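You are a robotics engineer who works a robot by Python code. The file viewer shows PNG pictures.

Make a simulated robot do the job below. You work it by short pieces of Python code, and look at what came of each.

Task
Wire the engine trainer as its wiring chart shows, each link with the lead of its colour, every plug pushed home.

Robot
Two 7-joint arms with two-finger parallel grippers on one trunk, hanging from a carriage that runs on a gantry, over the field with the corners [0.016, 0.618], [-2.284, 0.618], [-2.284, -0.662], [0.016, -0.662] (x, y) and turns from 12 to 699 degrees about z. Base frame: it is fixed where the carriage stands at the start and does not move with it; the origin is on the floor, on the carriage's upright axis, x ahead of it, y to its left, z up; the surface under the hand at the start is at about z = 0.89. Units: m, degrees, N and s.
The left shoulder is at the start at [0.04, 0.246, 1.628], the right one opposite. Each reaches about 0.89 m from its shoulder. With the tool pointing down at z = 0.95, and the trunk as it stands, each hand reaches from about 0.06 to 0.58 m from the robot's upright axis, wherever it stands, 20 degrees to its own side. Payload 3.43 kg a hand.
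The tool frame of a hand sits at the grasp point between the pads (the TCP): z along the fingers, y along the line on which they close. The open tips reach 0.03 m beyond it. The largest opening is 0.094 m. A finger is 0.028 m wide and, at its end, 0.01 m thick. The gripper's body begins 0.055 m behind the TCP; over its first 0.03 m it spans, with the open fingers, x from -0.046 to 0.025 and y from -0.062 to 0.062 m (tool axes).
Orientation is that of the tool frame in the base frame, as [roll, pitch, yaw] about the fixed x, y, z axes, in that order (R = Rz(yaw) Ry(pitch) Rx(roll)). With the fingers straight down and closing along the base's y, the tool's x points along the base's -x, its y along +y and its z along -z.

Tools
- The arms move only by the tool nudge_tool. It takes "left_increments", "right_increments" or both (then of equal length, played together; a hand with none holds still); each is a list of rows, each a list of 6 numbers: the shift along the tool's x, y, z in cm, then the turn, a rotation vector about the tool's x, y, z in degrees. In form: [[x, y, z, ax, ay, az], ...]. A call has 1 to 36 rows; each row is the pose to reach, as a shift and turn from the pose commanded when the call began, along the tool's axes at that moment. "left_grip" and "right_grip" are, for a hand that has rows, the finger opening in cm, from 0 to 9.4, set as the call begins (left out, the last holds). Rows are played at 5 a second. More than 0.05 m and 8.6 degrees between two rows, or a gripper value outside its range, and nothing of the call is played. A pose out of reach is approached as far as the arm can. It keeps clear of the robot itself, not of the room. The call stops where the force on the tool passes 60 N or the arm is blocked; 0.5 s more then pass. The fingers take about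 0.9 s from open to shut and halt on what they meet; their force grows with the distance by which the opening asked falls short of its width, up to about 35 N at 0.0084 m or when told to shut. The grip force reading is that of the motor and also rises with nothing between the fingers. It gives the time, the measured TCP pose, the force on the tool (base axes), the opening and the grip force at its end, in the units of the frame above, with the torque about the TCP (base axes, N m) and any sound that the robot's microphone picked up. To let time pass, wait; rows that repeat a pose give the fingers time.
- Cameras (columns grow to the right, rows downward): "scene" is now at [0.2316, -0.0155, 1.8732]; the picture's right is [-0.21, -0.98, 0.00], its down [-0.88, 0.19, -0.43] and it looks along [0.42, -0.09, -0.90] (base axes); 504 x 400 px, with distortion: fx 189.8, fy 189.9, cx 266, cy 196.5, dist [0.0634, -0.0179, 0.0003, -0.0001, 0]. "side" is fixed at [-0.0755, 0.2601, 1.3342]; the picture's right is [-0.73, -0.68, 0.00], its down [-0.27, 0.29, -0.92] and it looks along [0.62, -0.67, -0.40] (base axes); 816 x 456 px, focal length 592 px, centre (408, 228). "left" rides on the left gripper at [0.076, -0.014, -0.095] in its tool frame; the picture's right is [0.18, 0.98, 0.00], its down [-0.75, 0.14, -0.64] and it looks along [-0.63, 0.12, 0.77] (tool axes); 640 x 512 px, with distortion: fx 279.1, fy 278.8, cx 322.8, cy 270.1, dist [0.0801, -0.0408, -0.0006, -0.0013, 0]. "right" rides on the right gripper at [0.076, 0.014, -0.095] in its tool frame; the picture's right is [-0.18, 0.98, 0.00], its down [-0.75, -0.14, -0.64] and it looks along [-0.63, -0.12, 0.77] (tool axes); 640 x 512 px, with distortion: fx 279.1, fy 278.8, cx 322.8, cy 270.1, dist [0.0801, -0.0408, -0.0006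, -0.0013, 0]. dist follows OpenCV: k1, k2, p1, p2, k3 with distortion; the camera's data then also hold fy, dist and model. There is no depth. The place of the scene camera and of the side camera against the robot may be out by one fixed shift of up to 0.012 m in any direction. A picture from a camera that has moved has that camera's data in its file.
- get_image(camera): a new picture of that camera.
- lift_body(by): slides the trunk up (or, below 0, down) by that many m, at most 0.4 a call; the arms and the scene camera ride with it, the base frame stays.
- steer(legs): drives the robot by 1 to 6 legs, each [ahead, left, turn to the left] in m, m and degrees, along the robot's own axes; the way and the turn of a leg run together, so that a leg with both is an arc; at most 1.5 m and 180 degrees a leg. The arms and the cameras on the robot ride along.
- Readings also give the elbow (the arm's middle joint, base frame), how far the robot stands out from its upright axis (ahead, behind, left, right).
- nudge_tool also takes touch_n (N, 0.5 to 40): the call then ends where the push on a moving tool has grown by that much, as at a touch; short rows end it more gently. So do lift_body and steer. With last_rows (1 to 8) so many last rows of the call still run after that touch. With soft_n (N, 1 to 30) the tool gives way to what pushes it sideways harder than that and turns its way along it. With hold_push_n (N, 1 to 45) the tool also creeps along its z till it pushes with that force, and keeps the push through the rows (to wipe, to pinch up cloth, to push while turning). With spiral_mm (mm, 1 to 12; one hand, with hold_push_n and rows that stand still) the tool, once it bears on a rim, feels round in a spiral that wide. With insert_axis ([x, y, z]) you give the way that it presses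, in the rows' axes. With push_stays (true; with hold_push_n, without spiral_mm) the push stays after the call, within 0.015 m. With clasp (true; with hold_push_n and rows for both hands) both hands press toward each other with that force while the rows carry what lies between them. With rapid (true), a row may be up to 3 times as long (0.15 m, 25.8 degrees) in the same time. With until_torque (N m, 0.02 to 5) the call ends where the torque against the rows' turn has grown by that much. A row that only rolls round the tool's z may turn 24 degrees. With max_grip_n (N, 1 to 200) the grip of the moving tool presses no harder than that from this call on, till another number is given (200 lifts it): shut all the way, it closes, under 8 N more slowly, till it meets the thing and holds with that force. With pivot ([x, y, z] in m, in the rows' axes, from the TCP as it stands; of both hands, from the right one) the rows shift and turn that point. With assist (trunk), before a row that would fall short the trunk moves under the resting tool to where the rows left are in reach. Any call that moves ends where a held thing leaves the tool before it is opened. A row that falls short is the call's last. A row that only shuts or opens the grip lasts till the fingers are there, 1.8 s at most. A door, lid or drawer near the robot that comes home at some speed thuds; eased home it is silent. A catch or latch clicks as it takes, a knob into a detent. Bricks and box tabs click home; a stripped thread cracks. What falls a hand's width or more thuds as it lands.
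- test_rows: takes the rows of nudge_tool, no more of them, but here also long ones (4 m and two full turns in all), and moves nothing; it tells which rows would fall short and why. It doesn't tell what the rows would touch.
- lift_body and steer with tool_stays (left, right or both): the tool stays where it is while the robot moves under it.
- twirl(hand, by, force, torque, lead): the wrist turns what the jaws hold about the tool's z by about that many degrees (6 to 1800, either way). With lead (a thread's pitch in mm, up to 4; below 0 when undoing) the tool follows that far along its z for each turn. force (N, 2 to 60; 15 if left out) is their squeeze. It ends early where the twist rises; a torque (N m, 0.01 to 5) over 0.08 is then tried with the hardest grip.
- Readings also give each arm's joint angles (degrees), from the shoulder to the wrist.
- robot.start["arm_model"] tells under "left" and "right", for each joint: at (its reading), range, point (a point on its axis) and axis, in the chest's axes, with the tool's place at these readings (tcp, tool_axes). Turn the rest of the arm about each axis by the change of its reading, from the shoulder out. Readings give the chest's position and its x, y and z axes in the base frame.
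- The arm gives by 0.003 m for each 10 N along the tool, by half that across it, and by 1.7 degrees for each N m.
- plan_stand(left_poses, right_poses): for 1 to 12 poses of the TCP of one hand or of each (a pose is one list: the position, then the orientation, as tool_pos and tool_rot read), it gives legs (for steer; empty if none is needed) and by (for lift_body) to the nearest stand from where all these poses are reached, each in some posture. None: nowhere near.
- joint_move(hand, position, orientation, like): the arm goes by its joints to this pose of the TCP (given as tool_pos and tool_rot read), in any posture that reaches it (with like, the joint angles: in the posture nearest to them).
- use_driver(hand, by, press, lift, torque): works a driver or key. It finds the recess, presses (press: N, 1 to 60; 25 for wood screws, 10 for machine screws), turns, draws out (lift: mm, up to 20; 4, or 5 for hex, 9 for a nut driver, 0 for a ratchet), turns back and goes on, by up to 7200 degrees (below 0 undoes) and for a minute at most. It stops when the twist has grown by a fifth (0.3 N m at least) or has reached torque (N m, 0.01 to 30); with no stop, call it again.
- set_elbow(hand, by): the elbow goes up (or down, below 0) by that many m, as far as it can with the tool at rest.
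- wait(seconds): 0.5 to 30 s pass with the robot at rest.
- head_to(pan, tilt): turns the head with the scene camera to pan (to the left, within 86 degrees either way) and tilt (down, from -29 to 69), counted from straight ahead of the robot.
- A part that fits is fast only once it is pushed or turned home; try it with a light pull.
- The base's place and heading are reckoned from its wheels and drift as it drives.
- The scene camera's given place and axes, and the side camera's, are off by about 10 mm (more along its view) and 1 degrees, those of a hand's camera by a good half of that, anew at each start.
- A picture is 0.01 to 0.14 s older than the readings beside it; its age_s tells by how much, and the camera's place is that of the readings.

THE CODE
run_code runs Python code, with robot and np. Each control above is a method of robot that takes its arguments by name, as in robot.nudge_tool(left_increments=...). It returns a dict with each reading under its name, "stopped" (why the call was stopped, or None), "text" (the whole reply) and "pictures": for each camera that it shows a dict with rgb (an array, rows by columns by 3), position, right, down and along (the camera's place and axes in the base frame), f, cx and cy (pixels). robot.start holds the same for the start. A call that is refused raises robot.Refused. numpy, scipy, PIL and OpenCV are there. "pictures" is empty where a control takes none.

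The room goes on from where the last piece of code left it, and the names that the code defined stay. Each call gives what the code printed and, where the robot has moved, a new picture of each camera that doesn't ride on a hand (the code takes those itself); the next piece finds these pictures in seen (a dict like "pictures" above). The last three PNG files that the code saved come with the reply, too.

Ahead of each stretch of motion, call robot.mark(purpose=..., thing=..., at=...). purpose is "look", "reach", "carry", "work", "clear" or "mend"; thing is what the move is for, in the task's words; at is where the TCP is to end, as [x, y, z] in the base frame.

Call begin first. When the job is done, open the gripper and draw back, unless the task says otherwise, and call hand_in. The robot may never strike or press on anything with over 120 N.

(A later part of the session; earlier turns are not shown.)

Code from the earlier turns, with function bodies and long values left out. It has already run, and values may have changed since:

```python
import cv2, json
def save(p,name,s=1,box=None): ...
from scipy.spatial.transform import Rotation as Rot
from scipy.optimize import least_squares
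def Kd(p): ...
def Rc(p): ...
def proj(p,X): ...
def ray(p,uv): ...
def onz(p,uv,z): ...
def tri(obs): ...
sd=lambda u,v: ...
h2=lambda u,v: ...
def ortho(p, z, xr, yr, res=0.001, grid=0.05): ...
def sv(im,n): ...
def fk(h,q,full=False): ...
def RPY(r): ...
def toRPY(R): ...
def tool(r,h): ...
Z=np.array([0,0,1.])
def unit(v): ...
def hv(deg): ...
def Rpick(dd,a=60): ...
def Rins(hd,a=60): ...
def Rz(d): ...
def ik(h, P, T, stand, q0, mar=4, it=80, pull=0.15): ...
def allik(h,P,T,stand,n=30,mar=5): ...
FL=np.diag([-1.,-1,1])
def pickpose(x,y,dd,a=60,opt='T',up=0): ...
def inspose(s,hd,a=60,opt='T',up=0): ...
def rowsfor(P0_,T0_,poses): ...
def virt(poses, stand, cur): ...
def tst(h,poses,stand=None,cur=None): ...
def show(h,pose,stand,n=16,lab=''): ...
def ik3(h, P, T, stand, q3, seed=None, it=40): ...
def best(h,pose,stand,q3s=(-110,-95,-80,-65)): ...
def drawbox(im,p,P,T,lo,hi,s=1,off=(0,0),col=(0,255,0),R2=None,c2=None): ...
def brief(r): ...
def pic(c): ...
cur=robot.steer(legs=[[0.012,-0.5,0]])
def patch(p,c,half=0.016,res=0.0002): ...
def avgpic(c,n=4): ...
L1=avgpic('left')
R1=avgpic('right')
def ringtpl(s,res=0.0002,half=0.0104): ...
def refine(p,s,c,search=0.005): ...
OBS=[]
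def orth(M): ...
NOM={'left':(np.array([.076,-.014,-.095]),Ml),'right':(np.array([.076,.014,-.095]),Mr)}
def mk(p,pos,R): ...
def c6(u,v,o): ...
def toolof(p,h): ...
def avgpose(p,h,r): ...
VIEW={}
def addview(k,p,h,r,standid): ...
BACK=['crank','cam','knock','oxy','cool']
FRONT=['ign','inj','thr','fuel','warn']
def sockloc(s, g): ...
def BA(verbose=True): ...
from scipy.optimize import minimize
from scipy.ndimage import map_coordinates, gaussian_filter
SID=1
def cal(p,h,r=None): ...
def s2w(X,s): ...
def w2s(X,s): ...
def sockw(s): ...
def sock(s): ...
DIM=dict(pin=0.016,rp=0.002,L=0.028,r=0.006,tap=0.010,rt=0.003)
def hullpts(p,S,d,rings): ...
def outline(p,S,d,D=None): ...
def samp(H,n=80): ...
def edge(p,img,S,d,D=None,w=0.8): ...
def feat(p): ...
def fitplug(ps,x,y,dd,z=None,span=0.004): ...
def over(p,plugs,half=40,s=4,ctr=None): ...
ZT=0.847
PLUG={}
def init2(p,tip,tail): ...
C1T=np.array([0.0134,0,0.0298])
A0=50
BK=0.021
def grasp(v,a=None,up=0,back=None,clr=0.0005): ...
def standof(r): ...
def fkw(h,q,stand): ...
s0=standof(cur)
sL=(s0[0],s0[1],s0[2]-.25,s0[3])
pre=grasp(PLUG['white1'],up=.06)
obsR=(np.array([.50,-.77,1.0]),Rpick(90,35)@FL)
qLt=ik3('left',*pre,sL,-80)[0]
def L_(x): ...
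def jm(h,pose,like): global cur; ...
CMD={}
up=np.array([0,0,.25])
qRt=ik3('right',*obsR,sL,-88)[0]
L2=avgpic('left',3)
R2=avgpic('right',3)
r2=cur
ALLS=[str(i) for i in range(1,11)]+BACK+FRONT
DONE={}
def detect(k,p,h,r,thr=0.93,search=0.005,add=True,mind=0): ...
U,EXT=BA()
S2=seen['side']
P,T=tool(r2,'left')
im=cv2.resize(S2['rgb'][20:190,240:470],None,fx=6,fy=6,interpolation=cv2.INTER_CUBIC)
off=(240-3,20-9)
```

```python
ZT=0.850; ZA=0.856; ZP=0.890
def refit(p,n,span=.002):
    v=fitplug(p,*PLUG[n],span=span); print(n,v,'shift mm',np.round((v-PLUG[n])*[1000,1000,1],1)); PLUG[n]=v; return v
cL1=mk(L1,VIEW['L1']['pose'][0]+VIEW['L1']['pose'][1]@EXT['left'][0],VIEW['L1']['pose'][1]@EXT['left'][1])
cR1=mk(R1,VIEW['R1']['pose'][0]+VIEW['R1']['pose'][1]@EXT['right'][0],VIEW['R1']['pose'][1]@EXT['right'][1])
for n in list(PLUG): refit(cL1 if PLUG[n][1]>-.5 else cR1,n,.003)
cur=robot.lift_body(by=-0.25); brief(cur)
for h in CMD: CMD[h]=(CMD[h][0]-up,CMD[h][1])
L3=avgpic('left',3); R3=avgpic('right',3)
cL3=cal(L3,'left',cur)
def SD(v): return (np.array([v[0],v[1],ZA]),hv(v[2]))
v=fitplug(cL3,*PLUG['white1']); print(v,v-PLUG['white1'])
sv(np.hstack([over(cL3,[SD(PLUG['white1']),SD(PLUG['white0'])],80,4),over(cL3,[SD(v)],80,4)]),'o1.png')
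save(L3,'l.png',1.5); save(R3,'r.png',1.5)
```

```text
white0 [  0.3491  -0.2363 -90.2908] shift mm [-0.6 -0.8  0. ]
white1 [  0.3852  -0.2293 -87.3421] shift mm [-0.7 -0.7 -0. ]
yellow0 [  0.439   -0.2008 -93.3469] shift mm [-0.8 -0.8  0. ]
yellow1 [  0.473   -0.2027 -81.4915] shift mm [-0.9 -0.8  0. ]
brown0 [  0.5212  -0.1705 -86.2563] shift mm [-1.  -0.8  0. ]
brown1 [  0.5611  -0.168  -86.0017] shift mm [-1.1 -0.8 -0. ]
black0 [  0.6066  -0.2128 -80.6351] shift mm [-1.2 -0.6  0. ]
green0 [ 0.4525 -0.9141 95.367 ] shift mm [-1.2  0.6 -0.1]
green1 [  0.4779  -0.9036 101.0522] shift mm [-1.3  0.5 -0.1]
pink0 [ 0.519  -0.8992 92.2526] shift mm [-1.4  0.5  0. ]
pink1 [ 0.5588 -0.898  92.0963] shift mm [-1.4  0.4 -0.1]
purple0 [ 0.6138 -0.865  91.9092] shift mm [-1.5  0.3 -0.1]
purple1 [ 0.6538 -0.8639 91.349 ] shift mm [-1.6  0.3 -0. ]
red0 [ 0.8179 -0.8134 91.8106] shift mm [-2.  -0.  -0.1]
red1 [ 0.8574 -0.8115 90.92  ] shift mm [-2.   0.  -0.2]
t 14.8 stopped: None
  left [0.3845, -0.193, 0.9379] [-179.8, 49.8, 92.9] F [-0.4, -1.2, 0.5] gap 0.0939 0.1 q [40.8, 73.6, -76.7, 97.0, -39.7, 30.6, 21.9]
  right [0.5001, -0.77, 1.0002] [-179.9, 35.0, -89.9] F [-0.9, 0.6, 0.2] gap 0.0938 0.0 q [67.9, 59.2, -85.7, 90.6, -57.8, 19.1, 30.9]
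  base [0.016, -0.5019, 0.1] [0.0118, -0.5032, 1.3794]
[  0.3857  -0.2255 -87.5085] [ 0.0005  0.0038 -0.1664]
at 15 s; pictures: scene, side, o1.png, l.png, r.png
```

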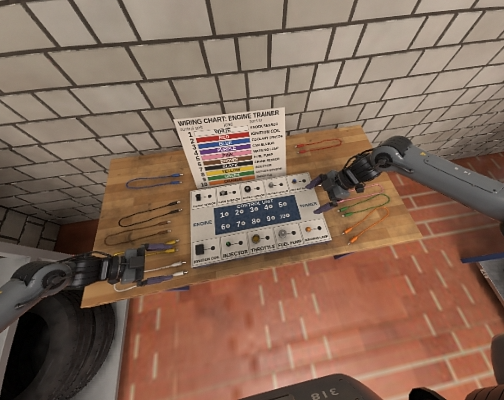

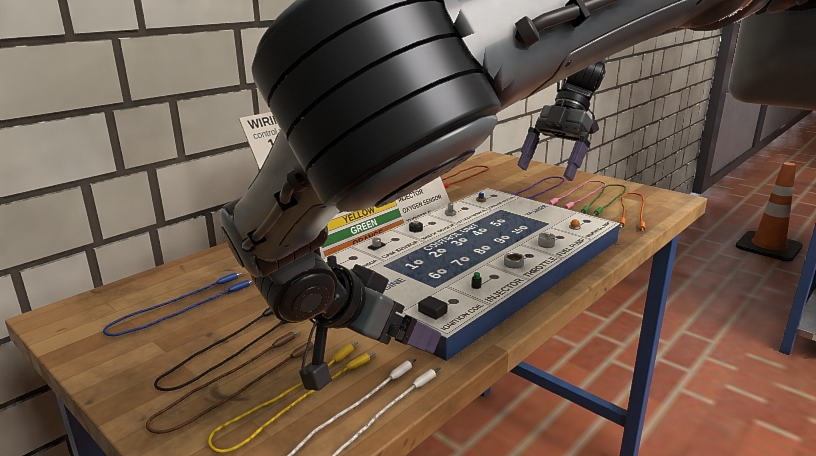

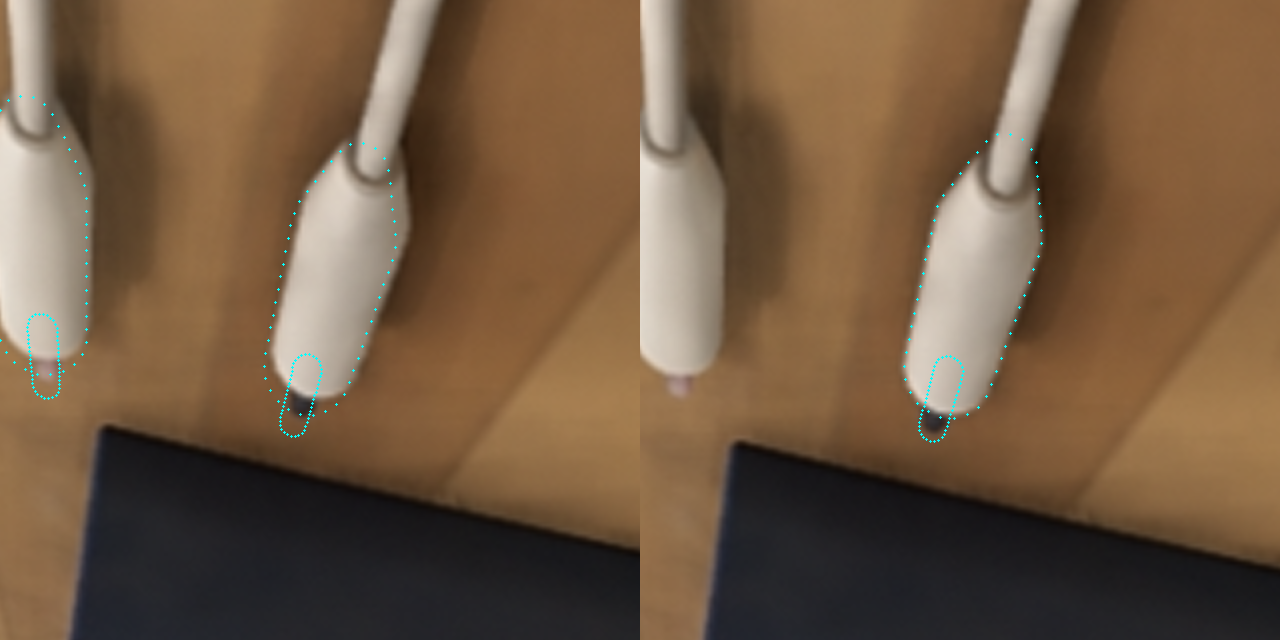

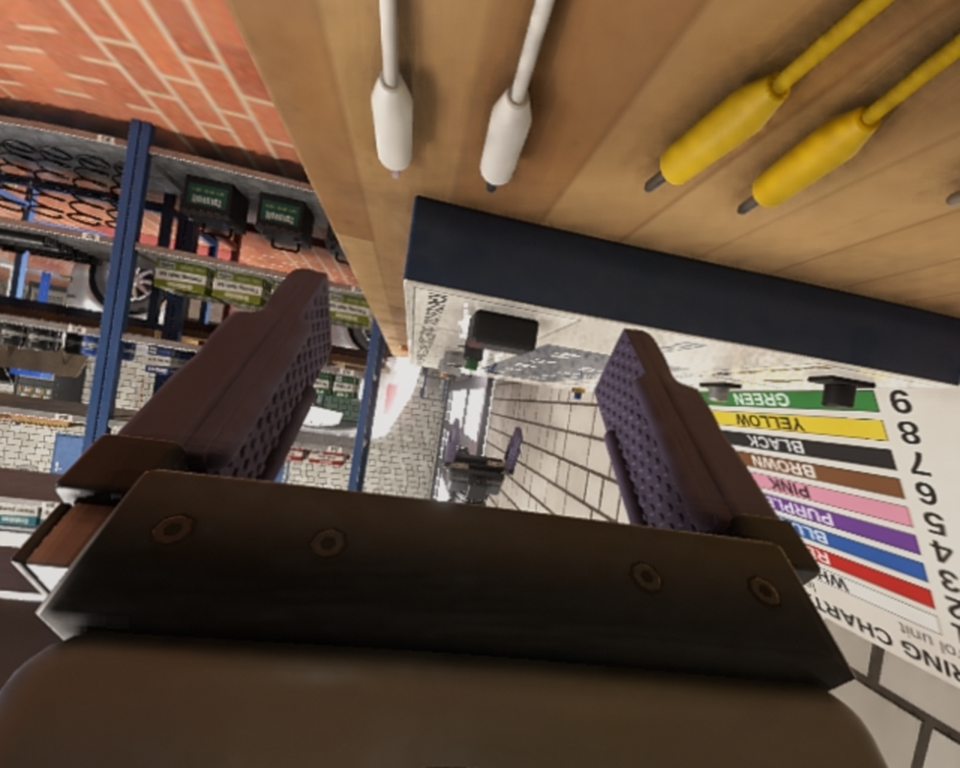

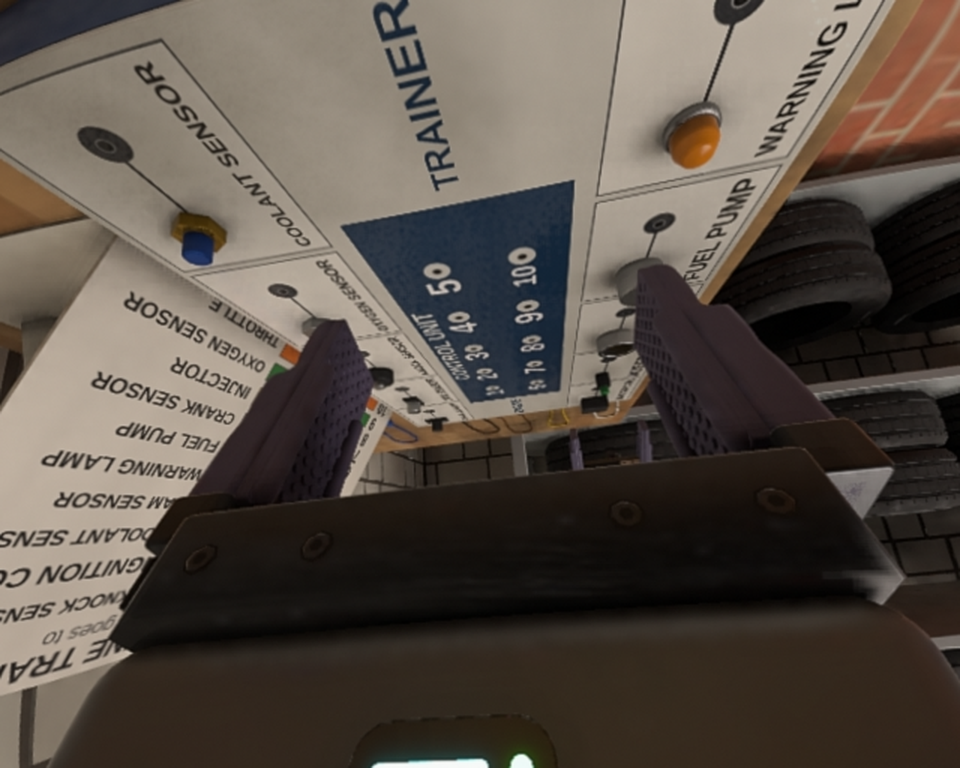

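```python
detect('R3',R3,'right',cur)
U,EXT=BA()
def vcam(k):
    v=VIEW[k]; P,T=v['pose']; d=U[('v',k)]; P=P+d[:3]; T=Rot.from_rotvec(d[3:]).as_matrix()@T
    P=w2s(s2w(P,v['s']),SID); T=Rz(np.degrees(U[('s',v['s'])][2]-U[('s',SID)][2]))@T
    return mk(v['p'],P+T@EXT[v['h']][0],T@EXT[v['h']][1])
cL1=vcam('L1'); cR1=vcam('R1'); cL3=cal(L3,'left',cur); cL0=vcam('L0')
names=['white0','white1','yellow0','yellow1']
ims={id(p):gaussian_filter(feat(p),(.5,.5,0)) for p in(cL1,cL3,cL0,cR1)}
def ff(x,w):
    D=dict(pin=x[0]/1000,rp=.002,L=x[1]/1000,r=x[2]/1000,tap=x[3]/1000,rt=x[4]/1000); t=0
    for i,n in enumerate(names):
        v=x[6+3*i:9+3*i]
        for p in([cL1,cL3]+([cL0] if 'yel' in n else [])): t-=edge(p,ims[id(p)],np.array([v[0]/1000,v[1]/1000,x[5]/1000]),hv(v[2]),D,w)
    return t
x0=np.r_[15,28,5.8,10,3,855,np.concatenate([PLUG[n]*[1000,1000,1]+[0,2,0] for n in names])]
for w in(1.6,.8):
    s=minimize(ff,x0,args=(w,),method='Powell',options=dict(xtol=.02,ftol=1e-5,direc=np.eye(len(x0))*.3)); x0=s.x
print(x0)
Dn=dict(pin=x0[0]/1000,rp=.002,L=x0[1]/1000,r=x0[2]/1000,tap=x0[3]/1000,rt=x0[4]/1000)
Dold=dict(DIM); DIM.update(Dn)
pl=[(np.array([x0[6+3*i]/1000,x0[7+3*i]/1000,x0[5]/1000]),hv(x0[8+3*i])) for i in range(4)]
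sv(np.vstack([np.hstack([over(cL3,[pl[i]],60,3) for i in range(4)]),np.hstack([over(cL1,[pl[i]],30,6) for i in range(4)])]),'o1.png')
```

```text
R3 [('4', [0.9, -0.5]), ('5', [0.8, -0.3]), ('9', [0.9, -0.3]), ('10', [0.8, -0.2]), ('oxy', [0.5, -0.6]), ('cool', [0.4, -0.3]), ('fuel', [0.7, -0.1])]
left [-0.0004  0.0026  0.0014 -0.0019 -0.0177 -0.0088] +- [0.0005 0.0003 0.0009 0.0012 0.0015 0.0014]
right [-0.0028 -0.0019 -0.0027  0.0094 -0.0031 -0.0015] +- [0.0005 0.0003 0.0008 0.0011 0.0011 0.0014]
g [ 0.0619  0.0519  0.1059  0.0956 -0.1279 -0.0239] +- [0.0001 0.0001 0.0002 0.0002 0.0002 0.0001]
pan [ 0.5377 -0.5417  0.8899 -0.0011] +- [0.0008 0.0007 0.0007 0.0016]
fin [0.0135 0.0292 0.0008] +- [0.0002 0.0009 0.0003]
ztip [0.8554] +- [0.0013]
('s', 0) [-0. -0. -0.] +- [0. 0. 0.]
('s', 1) [-0.0001  0.0009 -0.0008] +- [0.0008 0.0008 0.0014]
{'fingleft': 0.29, 'fingright': 0.21, 'L0tips': 0.17, 'R0': 0.06, 'R0tips': 0.41, 'L1': 0.05, 'L1tips': 0.45, 'R1': 0.04, 'L2': 0.03, 'R2': 0.06, 'R3': 0.05}
[  14.7938   26.7969    6.0177   10.7952    2.5828  855.2443  349.3234 -233.8045  -90.7199  385.6597 -226.0794  -87.7874  439.535  -201.0206  -92.9576
  473.7656 -201.0234  -81.4892]
at 15 s; pictures: o1.png
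```

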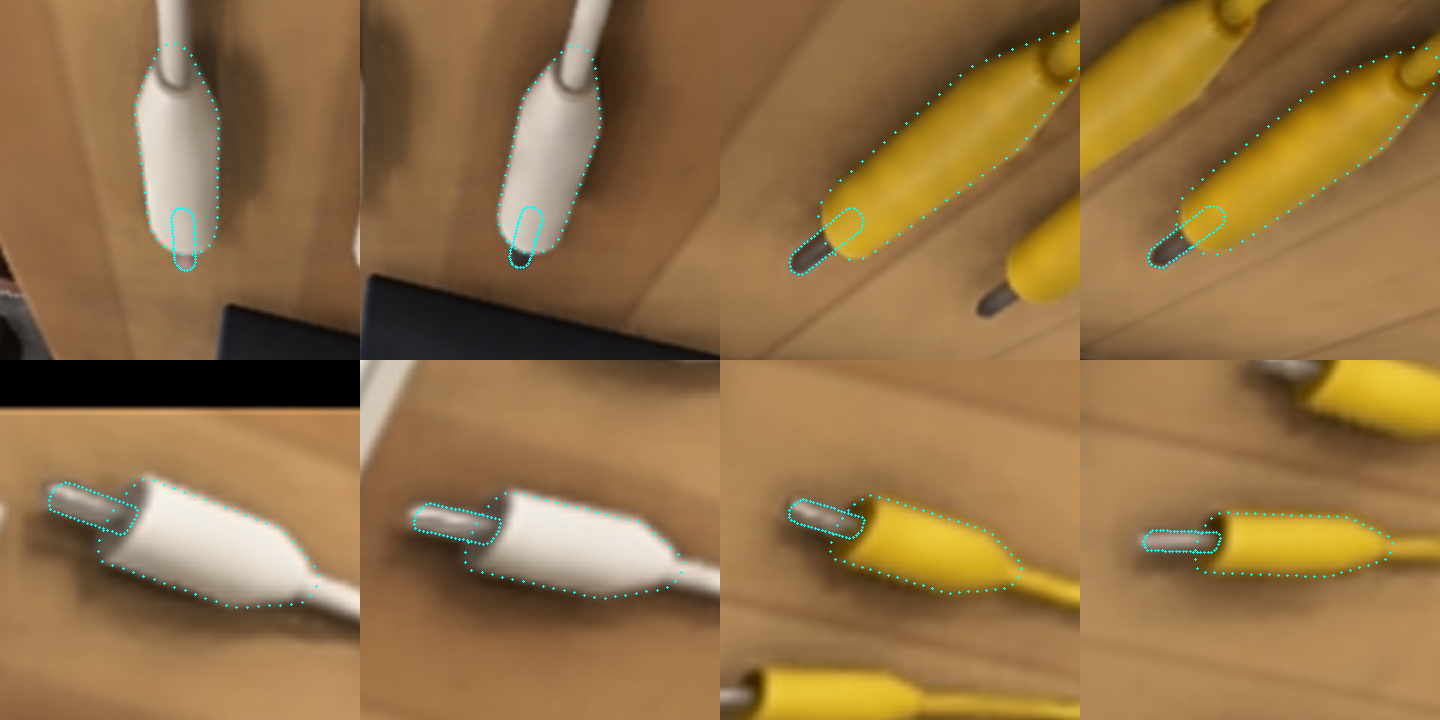

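```python
DIM.update(pin=.015,L=.027,r=.006,tap=.009,rt=.003); BK=0.0205
from scipy.spatial.transform import Slerp, RotationSpline
from scipy.interpolate import CubicSpline, PchipInterpolator
EST={h:avgpose(p,h,cur) for h,p in(('left',L3),('right',R3))}
def blend(a,b,w):
    return a[0]*(1-w)+b[0]*w, a[1]@Rot.from_rotvec(w*Rot.from_matrix(a[1].T@b[1]).as_rotvec()).as_matrix()
def ang(A,B): return np.degrees(Rot.from_matrix(A.T@B).magnitude())
def path(start,wps,v=0.04,w=7.5,ease=True,nmin=1):
    ps=[start]+list(wps)
    seg=np.array([max(np.linalg.norm(b[0]-a[0])/v,ang(a[1],b[1])/w,1e-3) for a,b in zip(ps,ps[1:])]); t=np.r_[0,np.cumsum(seg)]
    fp=PchipInterpolator(t,np.array([p[0] for p in ps])) if len(ps)>2 else (lambda s:ps[0][0]+np.outer(s/t[-1],ps[1][0]-ps[0][0]))
    fr=Slerp(t,Rot.from_matrix([p[1] for p in ps]))
    s=np.linspace(0,t[-1],400); Pp=fp(s); Rr=fr(s)
    ds=np.maximum(np.linalg.norm(np.diff(Pp,axis=0),axis=1)/v,np.degrees((Rr[:-1].inv()*Rr[1:]).magnitude())/w)+1e-9; l=np.r_[0,np.cumsum(ds)]
    n=max(nmin,int(np.ceil(l[-1]+(1.6 if ease else 0))))
    st_=np.ones(n)
    if ease and n>=4: st_[[0,-1]]=.4; st_[[1,-2]]=.8
    u=np.cumsum(st_)/st_.sum()*l[-1]; si=np.clip(np.interp(u,l,s),0,t[-1])
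    return list(zip(fp(si),fr(si).as_matrix()))
def play(h,poses,grip=None,free=True,quiet=False,**kw):
    global cur
    rows=[L_(r) for r in rowsfor(*EST[h],poses)]
    a={h+'_increments':rows}
    if grip is not None: a[h+'_grip']=grip
    cur=robot.nudge_tool(**a,**kw); m=tool(cur,h); e=m[0]-poses[-1][0]
    if free and not cur['stopped'] and np.linalg.norm(e)<.004 and ang(m[1],poses[-1][1])<1.5: EST[h]=blend(poses[-1],m,.35)
    else: EST[h]=m
    if not quiet: print('t',cur['clock'],h,'n',len(rows),'stop:',cur['stopped'],'err mm',np.round(e*1000,1),'deg',round(ang(m[1],poses[-1][1]),1),'F',cur[h+'_wrist_force'],'gap',cur[h+'_finger_gap'],cur[h+'_grasp_force'],'q',np.round(cur[h+'_joint angles']).astype(int).tolist(),[ (k,cur[k]) for k in cur if 'sound' in k or 'heard' in k or 'short' in k])
    return cur
def shift(p,d): return (p[0]+np.array(d,float),p[1])
PLUG['white1']=np.array([.3857,-.2265,-87.7]); PLUG['white0']=np.array([.3493,-.234,-90.7]); PLUG['yellow0']=np.array([.4395,-.2008,-93]); PLUG['yellow1']=np.array([.4738,-.201,-81.5])
g=grasp(PLUG['white1'],clr=-0.0006)
robot.mark(purpose='reach',thing='white lead, first plug',at=L_(g[0]))
poses=path(EST['left'],[shift(g,[0,0,.004])],v=.01)+[shift(g,[0,0,z]) for z in(.002,.001,0)]
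play('left',poses,grip=2.6,touch_n=3); print(cur['text'])
L4=avgpic('left',2); save(L4,'l.png',2,(100,100,540,400))
```

```text
t 18.5 left n 11 stop: stopped in row 11 (left hand): the force on the tool changed by as much as was asked; the commanded pose now lies on the row's line, as far along as the tool got err mm [-0.1 -1.4  0.8] deg 0.2 F [-0.8, 0.0, 0.9] gap 0.0253 0.0 q [38, 67, -79, 87, -38, 33, 16] []
clock: 18.5
left_tool_pos: [0.3842, -0.1932, 0.8796]
left_tool_rot: [-179.9, 50.2, 92.4]
left_wrist_force: [-0.8, 0.0, 0.9]
left_torque: [0.0, 0.02, 0.03]
left_finger_gap: 0.0253
left_grasp_force: 0.0
left_joint angles: [38.1, 66.7, -78.9, 86.6, -38.0, 32.7, 16.3]
left_elbow: [0.1587, 0.0394, 1.2596]
right_tool_pos: [0.5001, -0.7699, 0.9999]
right_tool_rot: [-179.8, 35.0, -89.9]
right_wrist_force: [0.1, 0.4, -0.2]
right_torque: [-0.04, 0.01, -0.02]
right_finger_gap: 0.0938
right_grasp_force: 0.2
right_joint angles: [67.9, 59.1, -85.7, 90.6, -57.7, 19.1, 30.9]
right_elbow: [0.2412, -1.0233, 1.3082]
left joints allow a turn about the tool's z of: [200.0, -170.0]
trunk travel left (down, up): [-0.533, 0.248]
robot x, y, heading: [0.016, -0.5019, 0.1]
stands out: [0.549, 0.094, 0.613, 0.592]
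chest position: [0.0117, -0.5032, 1.3796]
chest axes: [[1.0, 0.0031, 0.0], [-0.0031, 1.0, 0.0], [0.0, 0.0, 1.0]]
head pan, tilt: [-12.2, 64.4]
stopped in row 11 (left hand): the force on the tool changed by as much as was asked; the commanded pose now lies on the row's line, as far along as the tool got
at 18 s; pictures: scene, side, l.png
```

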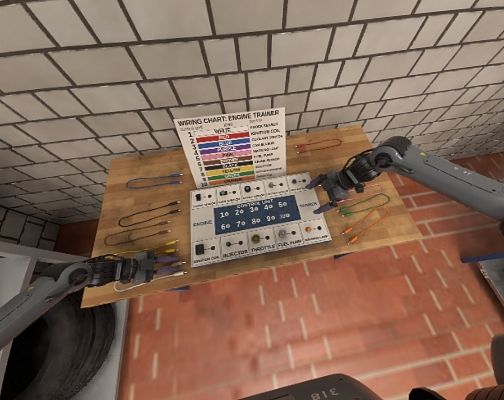

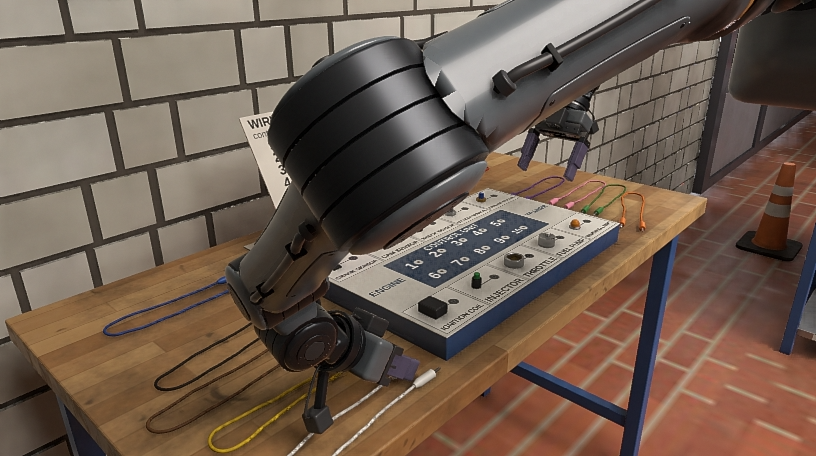

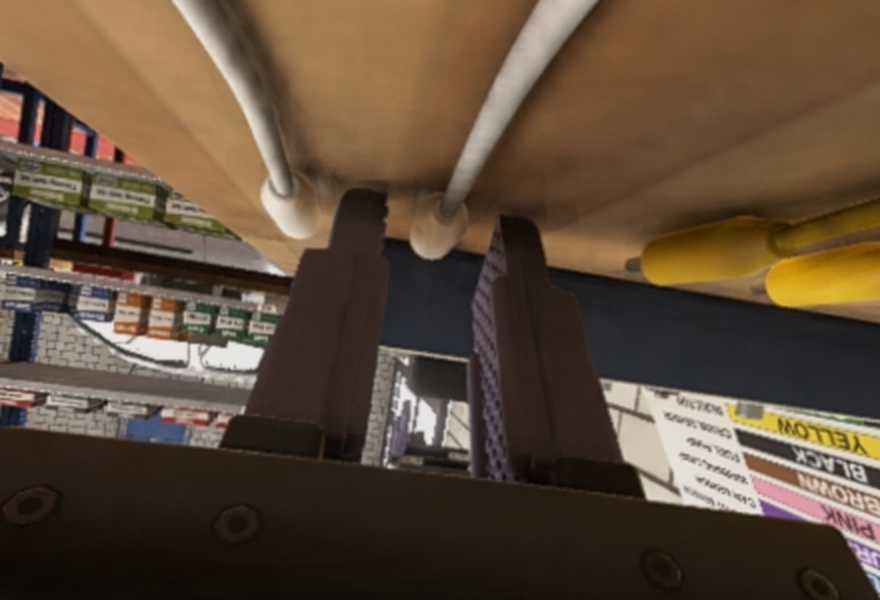

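```python
HELD={}
def holdmodel(h,v,clr=0.):
    P,T=EST[h]; d=T.T@hv(v[2]); d[1]=0; d=unit(d); upv=np.array([-d[2],0,d[0]]); upv*=np.sign((T@upv)[2])
    A=C1T+(0.006-clr)*upv; S=T.T@(np.array([v[0],v[1],ZA])-P); bk=(S-A)@d
    HELD[h]=(A+bk*d,d); print('held: shoulder',HELD[h][0],'d',d,'corner behind shoulder mm',round(bk*1000,1))
def inspos(h,X,hd,up=0.):
    # pose with the held plug upright, its shoulder at X+up, the hand leaning towards hd
    S,d=HELD[h]; e=unit(-Z+d[2]*d); A=np.stack([d,e,np.cross(d,e)],1); B=np.stack([-Z,hv(hd),np.cross(-Z,hv(hd))],1)
    T=B@A.T; return np.array(X)+[0,0,up]-T@S,T
def handpts(h,gap=.03):
    o=[[x,y*(gap/2+.01),.03] for x in(-.014,.014) for y in(-1,1)]
    o+=[[x,y,z] for x in(-.025,.025) for y in(-.045,.045) for z in(-.055,-.1)]+[[-.046,y,z] for y in(-.02,.02) for z in(-.065,-.1)]
    o+=[NOM[h][0]+NOM[h][1]@np.array([x,y,z]) for x in(-.0125,.0125) for y in(-.0125,.0125) for z in(0,-.028)]
    return np.array(o)
def surf(X):
    on=(X[:,0]>.345)&(X[:,0]<.68)&(X[:,1]<-.265)&(X[:,1]>-.82)
    z=np.where(on,ZP,ZT); ch=(X[:,0]>.67)&(X[:,1]<-.28)&(X[:,1]>-.74)
    return np.where(ch,np.minimum(ZT+(X[:,0]-.67)*1.4,1.10),z)
def clear(h,poses,held=True):
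    H=handpts(h); o=[]
    for P,T in poses:
        X=P+H@T.T; c=X[:,2]-surf(X); r=[c[:4].min(),c[4:16].min(),c[16:].min()]
        if held: t=(P+T@(HELD[h][0]+.015*HELD[h][1]))[None]; r.append((t[:,2]-surf(t))[0])
        o.append(r)
    return np.round(np.array(o).T*1000).astype(int)
def check(h,poses):
    r=robot.test_rows(**{h+'_increments':[L_(x) for x in rowsfor(*EST[h],poses)]}); return r['text']
EST['left']=blend(avgpose(L4,'left',cur),shift(g,[0,0,.0007]),.4)
holdmodel('left',PLUG['white1'])
play('left',[shift(EST['left'],[0,0,.0001])],grip=0)
L5=avgpic('left',2); save(L5,'l.png',4,(220,140,420,300))
tgt=inspos('left',sock('1'),170,.04)
mid=blend(EST['left'],tgt,.55); mid=(mid[0]+[0,0,.075],mid[1])
w0=blend(EST['left'],tgt,.06); w0=(EST['left'][0]+[0,0,.04],w0[1])
poses=path(EST['left'],[w0,mid,tgt]); print(clear('left',poses)); print(check('left',poses))
print(ik3('left',*tgt,standof(cur),-80))
```

```text
held: shoulder [-0.004   0.      0.0412] d [-0.6409  0.      0.7676] corner behind shoulder mm 19.9
t 19.2 left n 1 stop: None err mm [ 0.  -0.9 -0.2] deg 0.1 F [0.3, 0.0, 0.3] gap 0.0098 35.0 q [38, 67, -79, 87, -38, 33, 16] []
[[ 14  38  53  67  79  76  67  71  70  73  73  71  69  67  63  58  52  46  42]
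 [ 62  88 106 122 137 150 162 166 167 146 144 141 138 134 128 121 111 100  95]
 [ 36  69  94 117 138 158 176 192 206 218 227 204 200 204 206 206 202 197 194]
 [ 21  44  58  70  81  49  55  60  62  63  61  59  57  53  49  43  36  29  25]]
every row is in reach
(array([ 49.3261,  37.2   , -80.    , 107.5396, -35.7986, -60.6356, -72.0794]), np.float64(36.46036345459032), array([[ 0.0512, -0.3299,  1.3796],
       [ 0.0509, -0.2569,  1.3796],
       [ 0.1121, -0.1953,  1.3268],
       [ 0.2726, -0.0759,  1.1957],
       [ 0.3976, -0.3282,  1.1528],
       [ 0.3948, -0.3935,  1.11  ],
       [ 0.4295, -0.3996,  1.0678]]))
at 19 s; pictures: scene, side, l.png
```

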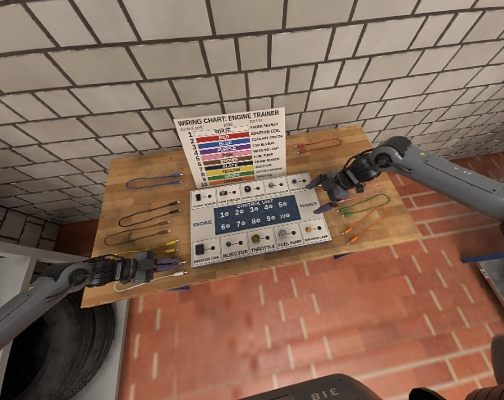

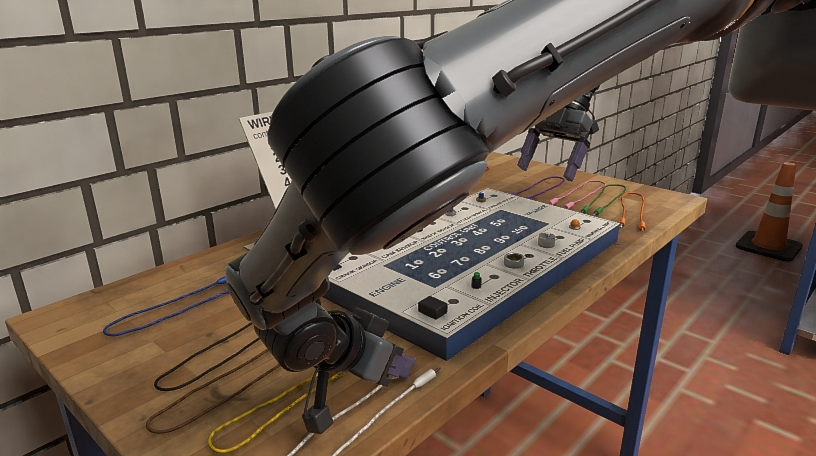

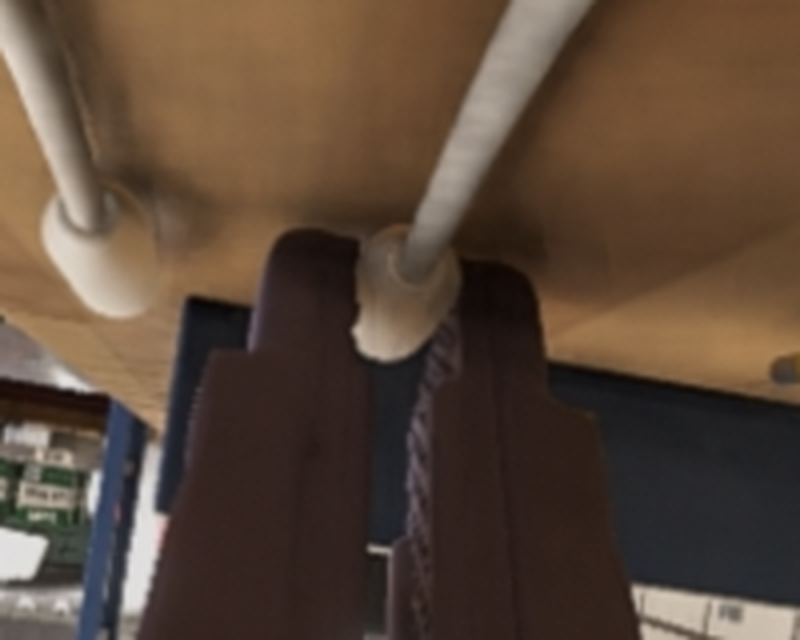

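```python
robot.mark(purpose='carry',thing='white lead plug to control unit 1',at=L_(tgt[0]))
play('left',poses)
L6=avgpic('left',3); R6=avgpic('right',3)
save(L6,'l.png',2,(0,0,640,400)); save(R6,'r.png',5,(230,170,430,330))
```

```text
t 23.4 left n 19 stop: None err mm [-2.3  0.5  1.3] deg 0.2 F [-0.1, -0.5, -0.4] gap 0.0098 35.2 q [66, 36, -98, 108, -38, -56, -55] []
at 23 s; pictures: scene, side, l.png, r.png
```

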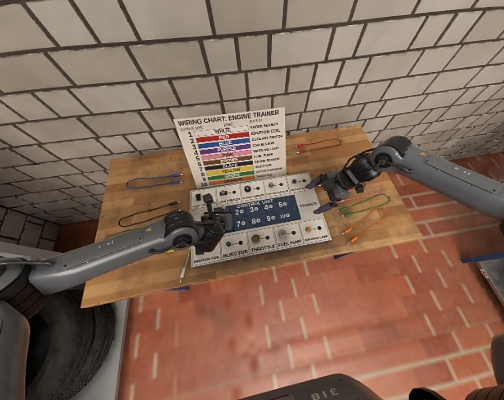

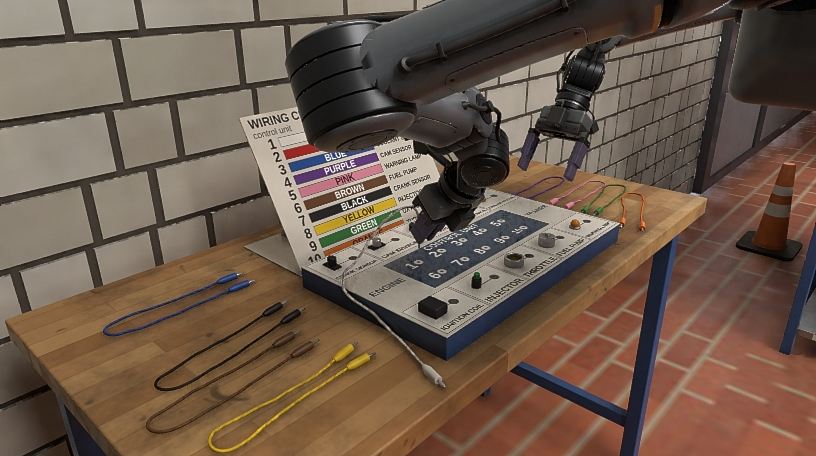

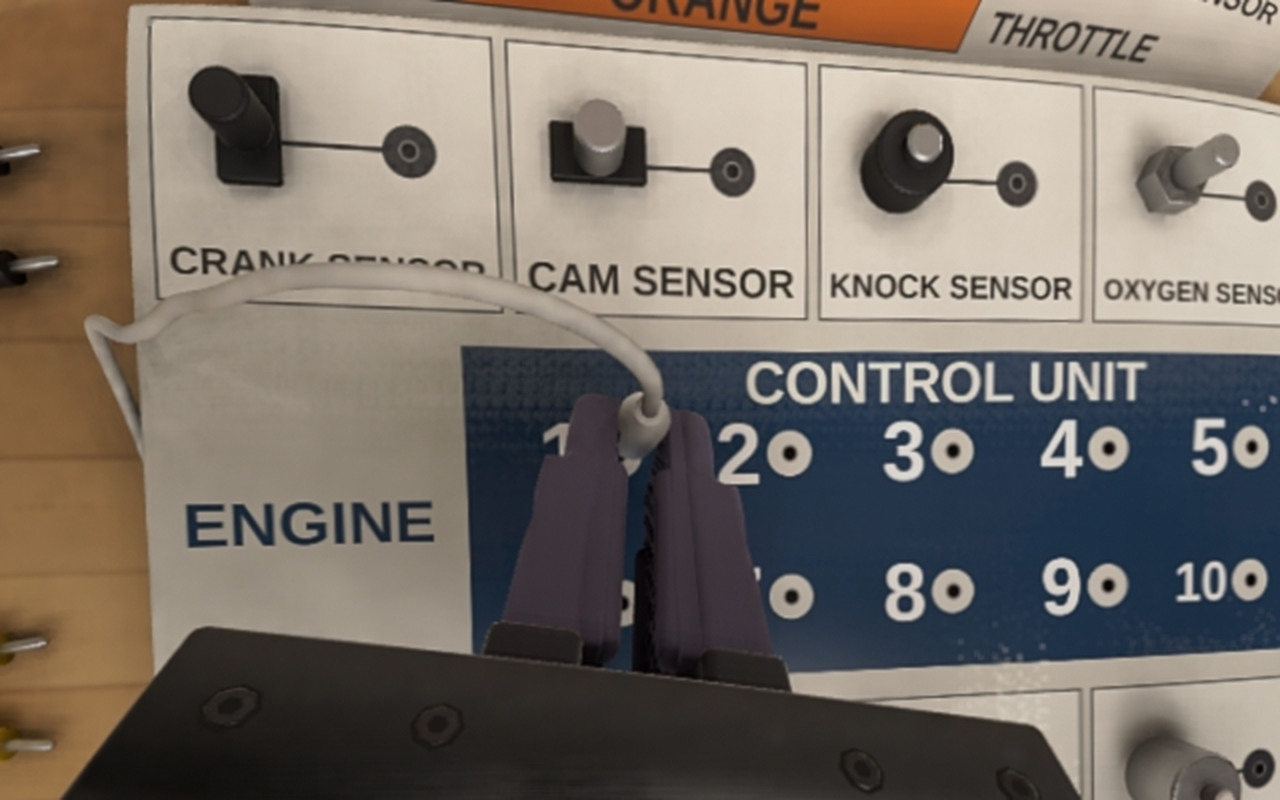

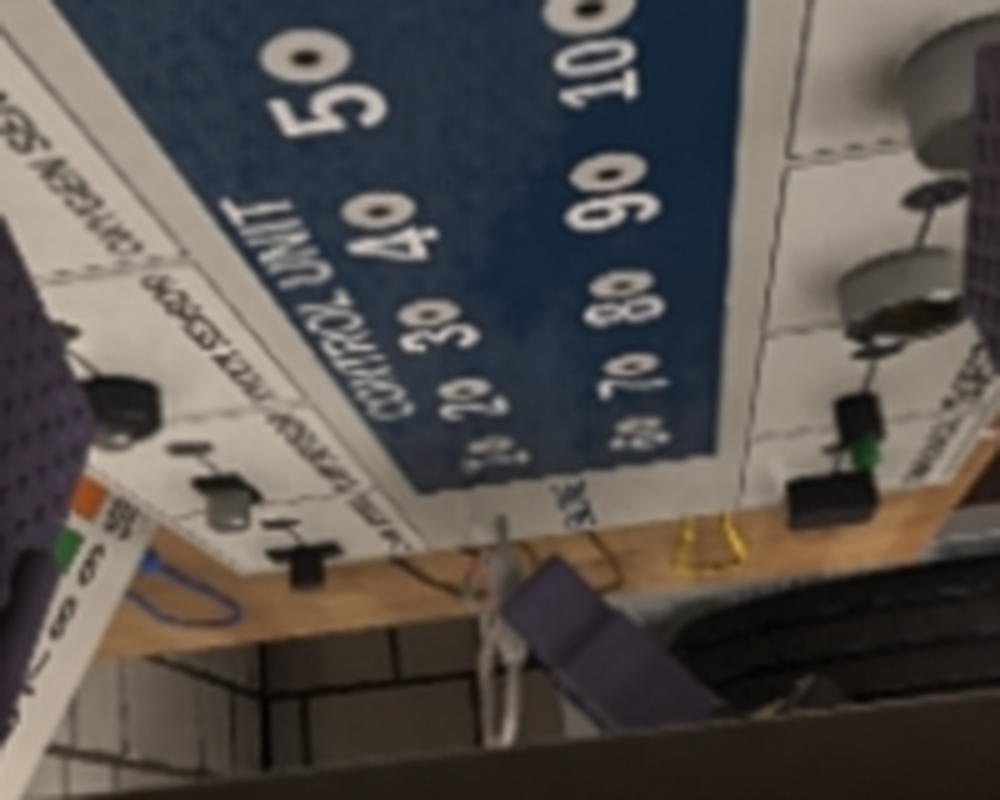

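```python
detect('L6',L6,'left',cur); U,EXT=BA()
def camtool(h,p): return mk(p,*EXT[h])
def pnp(k,p,h,r,guess=None):
    # the tool's pose against the panel, from the sockets in the picture
    got=detect(k,p,h,r,add=False); P,T=guess or avgpose(p,h,r)
    if len(got)<1: return P,T
    X=np.array([sock(s) for s,_,_,_ in got]); uv=np.array([u for _,u,_,_ in got])
    def f(x):
        T2=Rot.from_rotvec(x[3:]).as_matrix()@T; c=mk(p,P+x[:3]+T2@EXT[h][0],T2@EXT[h][1])
        return np.r_[(proj(c,X)-uv).ravel()/.15,x[:3]/[.003,.003,.001],x[3:]/[.002,.002,.005]]
    s=least_squares(f,np.zeros(6),x_scale=1e-3,loss='soft_l1',f_scale=2); x=s.x
    print('pnp shift mm',np.round(x[:3]*1000,2),'deg',np.round(np.degrees(x[3:]),2),'rms px',round(float(np.sqrt((s.fun[:-6]**2).mean())*.15),2))
    return P+x[:3],Rot.from_rotvec(x[3:]).as_matrix()@T
P,T=pnp('L6',L6,'left',cur)
S,d=HELD['left']; Sw=P+T@S; dw=T@d
print('shoulder',Sw,'dir',dw,'tip - socket',(Sw+.015*dw-sock('1'))*1000)
ct=camtool('left',L6)
sv(np.hstack([over(camtool('left',L5),[(S,d)],40,6),over(ct,[(S,d)],40,6),over(vcam('R3')|{'rgb':R6['rgb']},[(Sw,dw)],20,12)]),'o1.png')
save(seen['side'],'s.png',4,(300,170,520,420))
```

```text
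L6 [('2', [-0.8, 1.1]), ('3', [-0.9, 1.1]), ('4', [-0.9, 1.0]), ('5', [-1.0, 1.0]), ('7', [-0.8, 1.2]), ('8', [-0.9, 1.2]), ('9', [-0.9, 1.0]), ('10', [-1.0, 0.9]), ('crank', [-1.0, 0.7]), ('cam', [-1.0, 1.0]), ('knock', [-0.9, 1.0])]
left [-0.0002  0.0028  0.0016 -0.001  -0.0174 -0.0086] +- [0.0004 0.0002 0.0007 0.0009 0.0011 0.0012]
right [-0.0027 -0.0018 -0.0024  0.0093 -0.0031 -0.0013] +- [0.0004 0.0003 0.0007 0.001  0.0011 0.0012]
g [ 0.0619  0.0519  0.1059  0.0957 -0.1279 -0.0239] +- [0.0001 0.0001 0.0002 0.0002 0.0002 0.0001]
pan [ 0.5375 -0.5417  0.8896 -0.0012] +- [0.0007 0.0007 0.0005 0.0015]
fin [0.0135 0.0297 0.0009] +- [0.0002 0.0007 0.0002]
ztip [0.8555] +- [0.0013]
('s', 0) [ 0. -0.  0.] +- [0. 0. 0.]
('s', 1) [-0.      0.0006 -0.0007] +- [0.0008 0.0008 0.0013]
{'fingleft': 0.33, 'fingright': 0.22, 'L0tips': 0.17, 'R0': 0.06, 'R0tips': 0.39, 'L1': 0.06, 'L1tips': 0.44, 'R1': 0.04, 'L2': 0.03, 'R2': 0.06, 'R3': 0.05, 'L6': 0.04}
L6 [('2', [-0.3, 0.7]), ('3', [-0.3, 0.7]), ('4', [-0.3, 0.5]), ('5', [-0.3, 0.5]), ('7', [-0.3, 0.7]), ('8', [-0.4, 0.7]), ('9', [-0.4, 0.6]), ('10', [-0.4, 0.5]), ('crank', [-0.3, 0.6]), ('cam', [-0.3, 0.6]), ('knock', [-0.3, 0.6])]
pnp shift mm [ 0.27 -0.74  0.07] deg [ 0.05 -0.01  0.02] rms px 0.03
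shoulder [ 0.536  -0.4191  0.9306] dir [-0.0011 -0.0014 -1.    ] tip - socket [-1.5769 -0.664  25.9695]
at 23 s; pictures: o1.png, s.png
```

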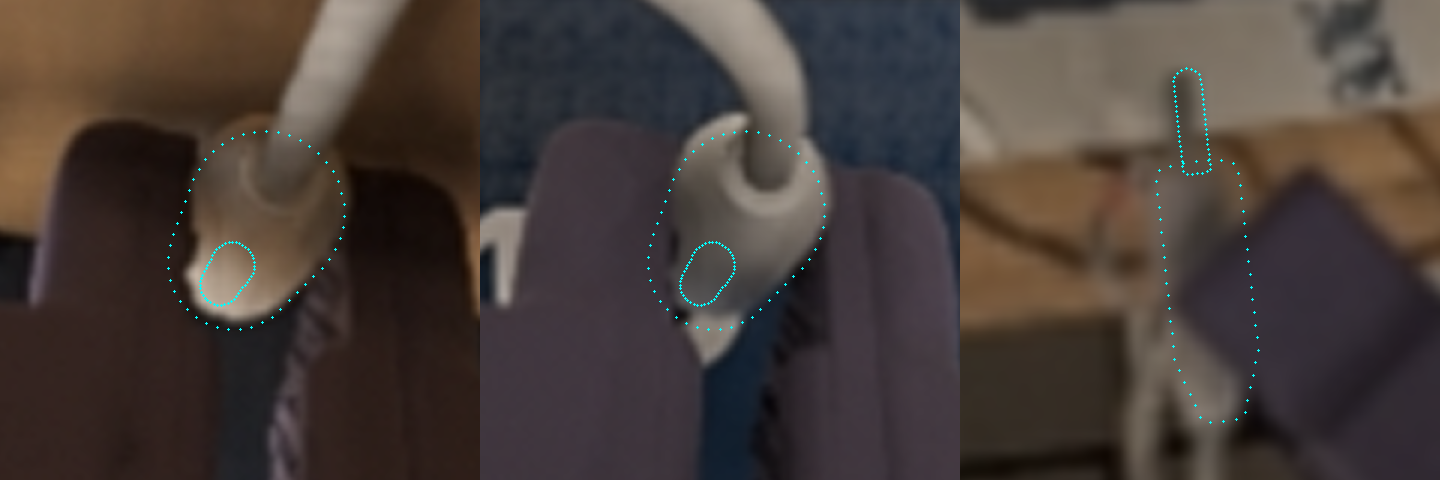

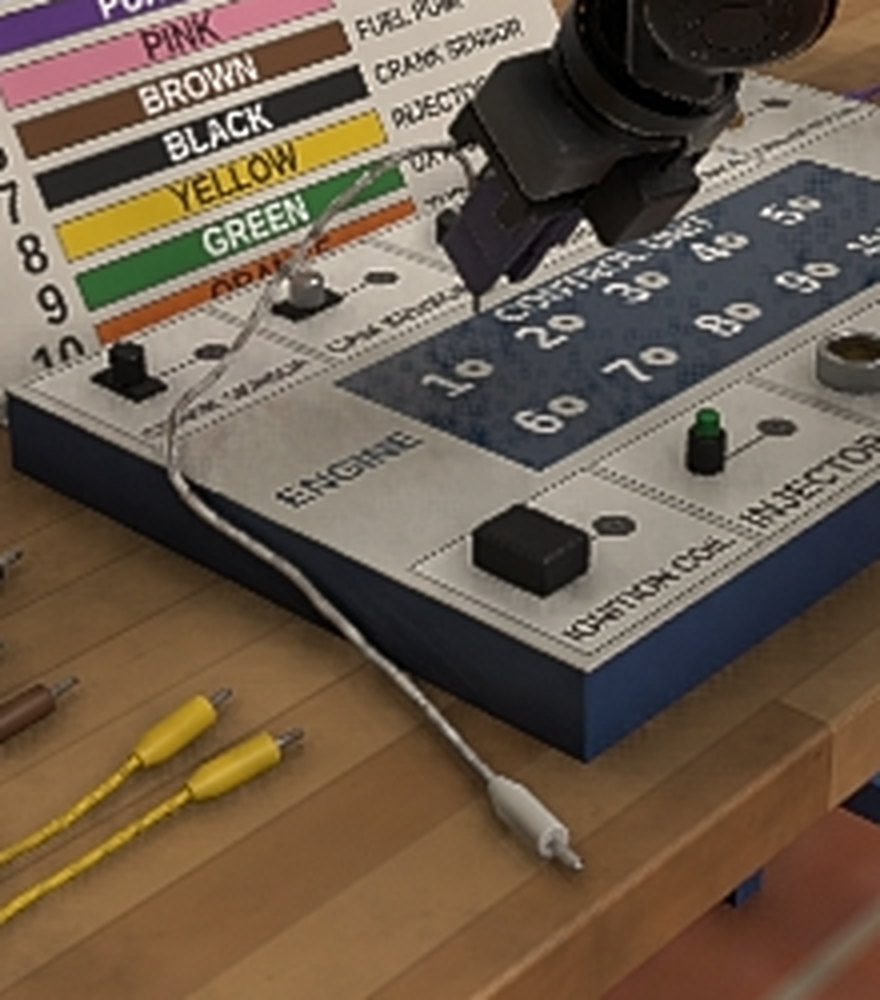

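```python
AX=0.0052
S,d=HELD['left']; e=unit(-Z+d[2]*d); 
upv=np.array([-d[2],0,d[0]]); upv*=np.sign(-upv[0]); HELD['left']=(S-0.0008*upv,d)
EST['left']=(P,T)
def tipz(h,pose=None):
    P,T=pose or tool(cur,h); S,d=HELD[h]; return (P+T@S)[2]-ZP
X=sock('1'); X[2]=ZP
robot.mark(purpose='work',thing='white lead plug into control unit 1',at=L_(inspos('left',X,170,0)[0]))
poses=[inspos('left',X,170,u) for u in(.030,.022,.018,.016,.014,.012,.010,.008,.006,.004,.002,0,-.001)]
play('left',poses,touch_n=4); print('shoulder above panel mm',tipz('left')*1000); print(cur['text'].split('\n')[-1])
R7=avgpic('right',3); L7=avgpic('left',2); save(R7,'r.png',10,(290,220,390,310))
P,T=pnp('L7',L7,'left',cur); print(tipz('left',(P,T))*1000,(P+T@HELD['left'][0]-X)*1000)
```

```text
t 25.7 left n 13 stop: stopped in row 7 (left hand): the force on the tool changed by as much as was asked; the commanded pose now lies on the row's line, as far along as the tool got err mm [ 1.  -0.4 16.2] deg 0.4 F [-1.0, 0.8, -0.3] gap 0.0098 35.5 q [65, 35, -103, 105, -29, -56, -60] []
shoulder above panel mm 15.351881423269154
stopped in row 7 (left hand): the force on the tool changed by as much as was asked; the commanded pose now lies on the row's line, as far along as the tool got
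L7 [('2', [0.3, 1.0]), ('3', [0.3, 1.1]), ('4', [0.2, 1.0]), ('7', [0.3, 1.1]), ('8', [0.2, 1.1]), ('9', [0.2, 1.1]), ('crank', [0.5, 0.9]), ('cam', [0.3, 0.8]), ('knock', [0.2, 1.0])]
pnp shift mm [-0.45 -1.02 -0.03] deg [-0.02 -0.03  0.08] rms px 0.04
14.397788022629697 [ 0.6634 -0.7189 14.3978]
at 26 s; pictures: scene, side, r.png
```

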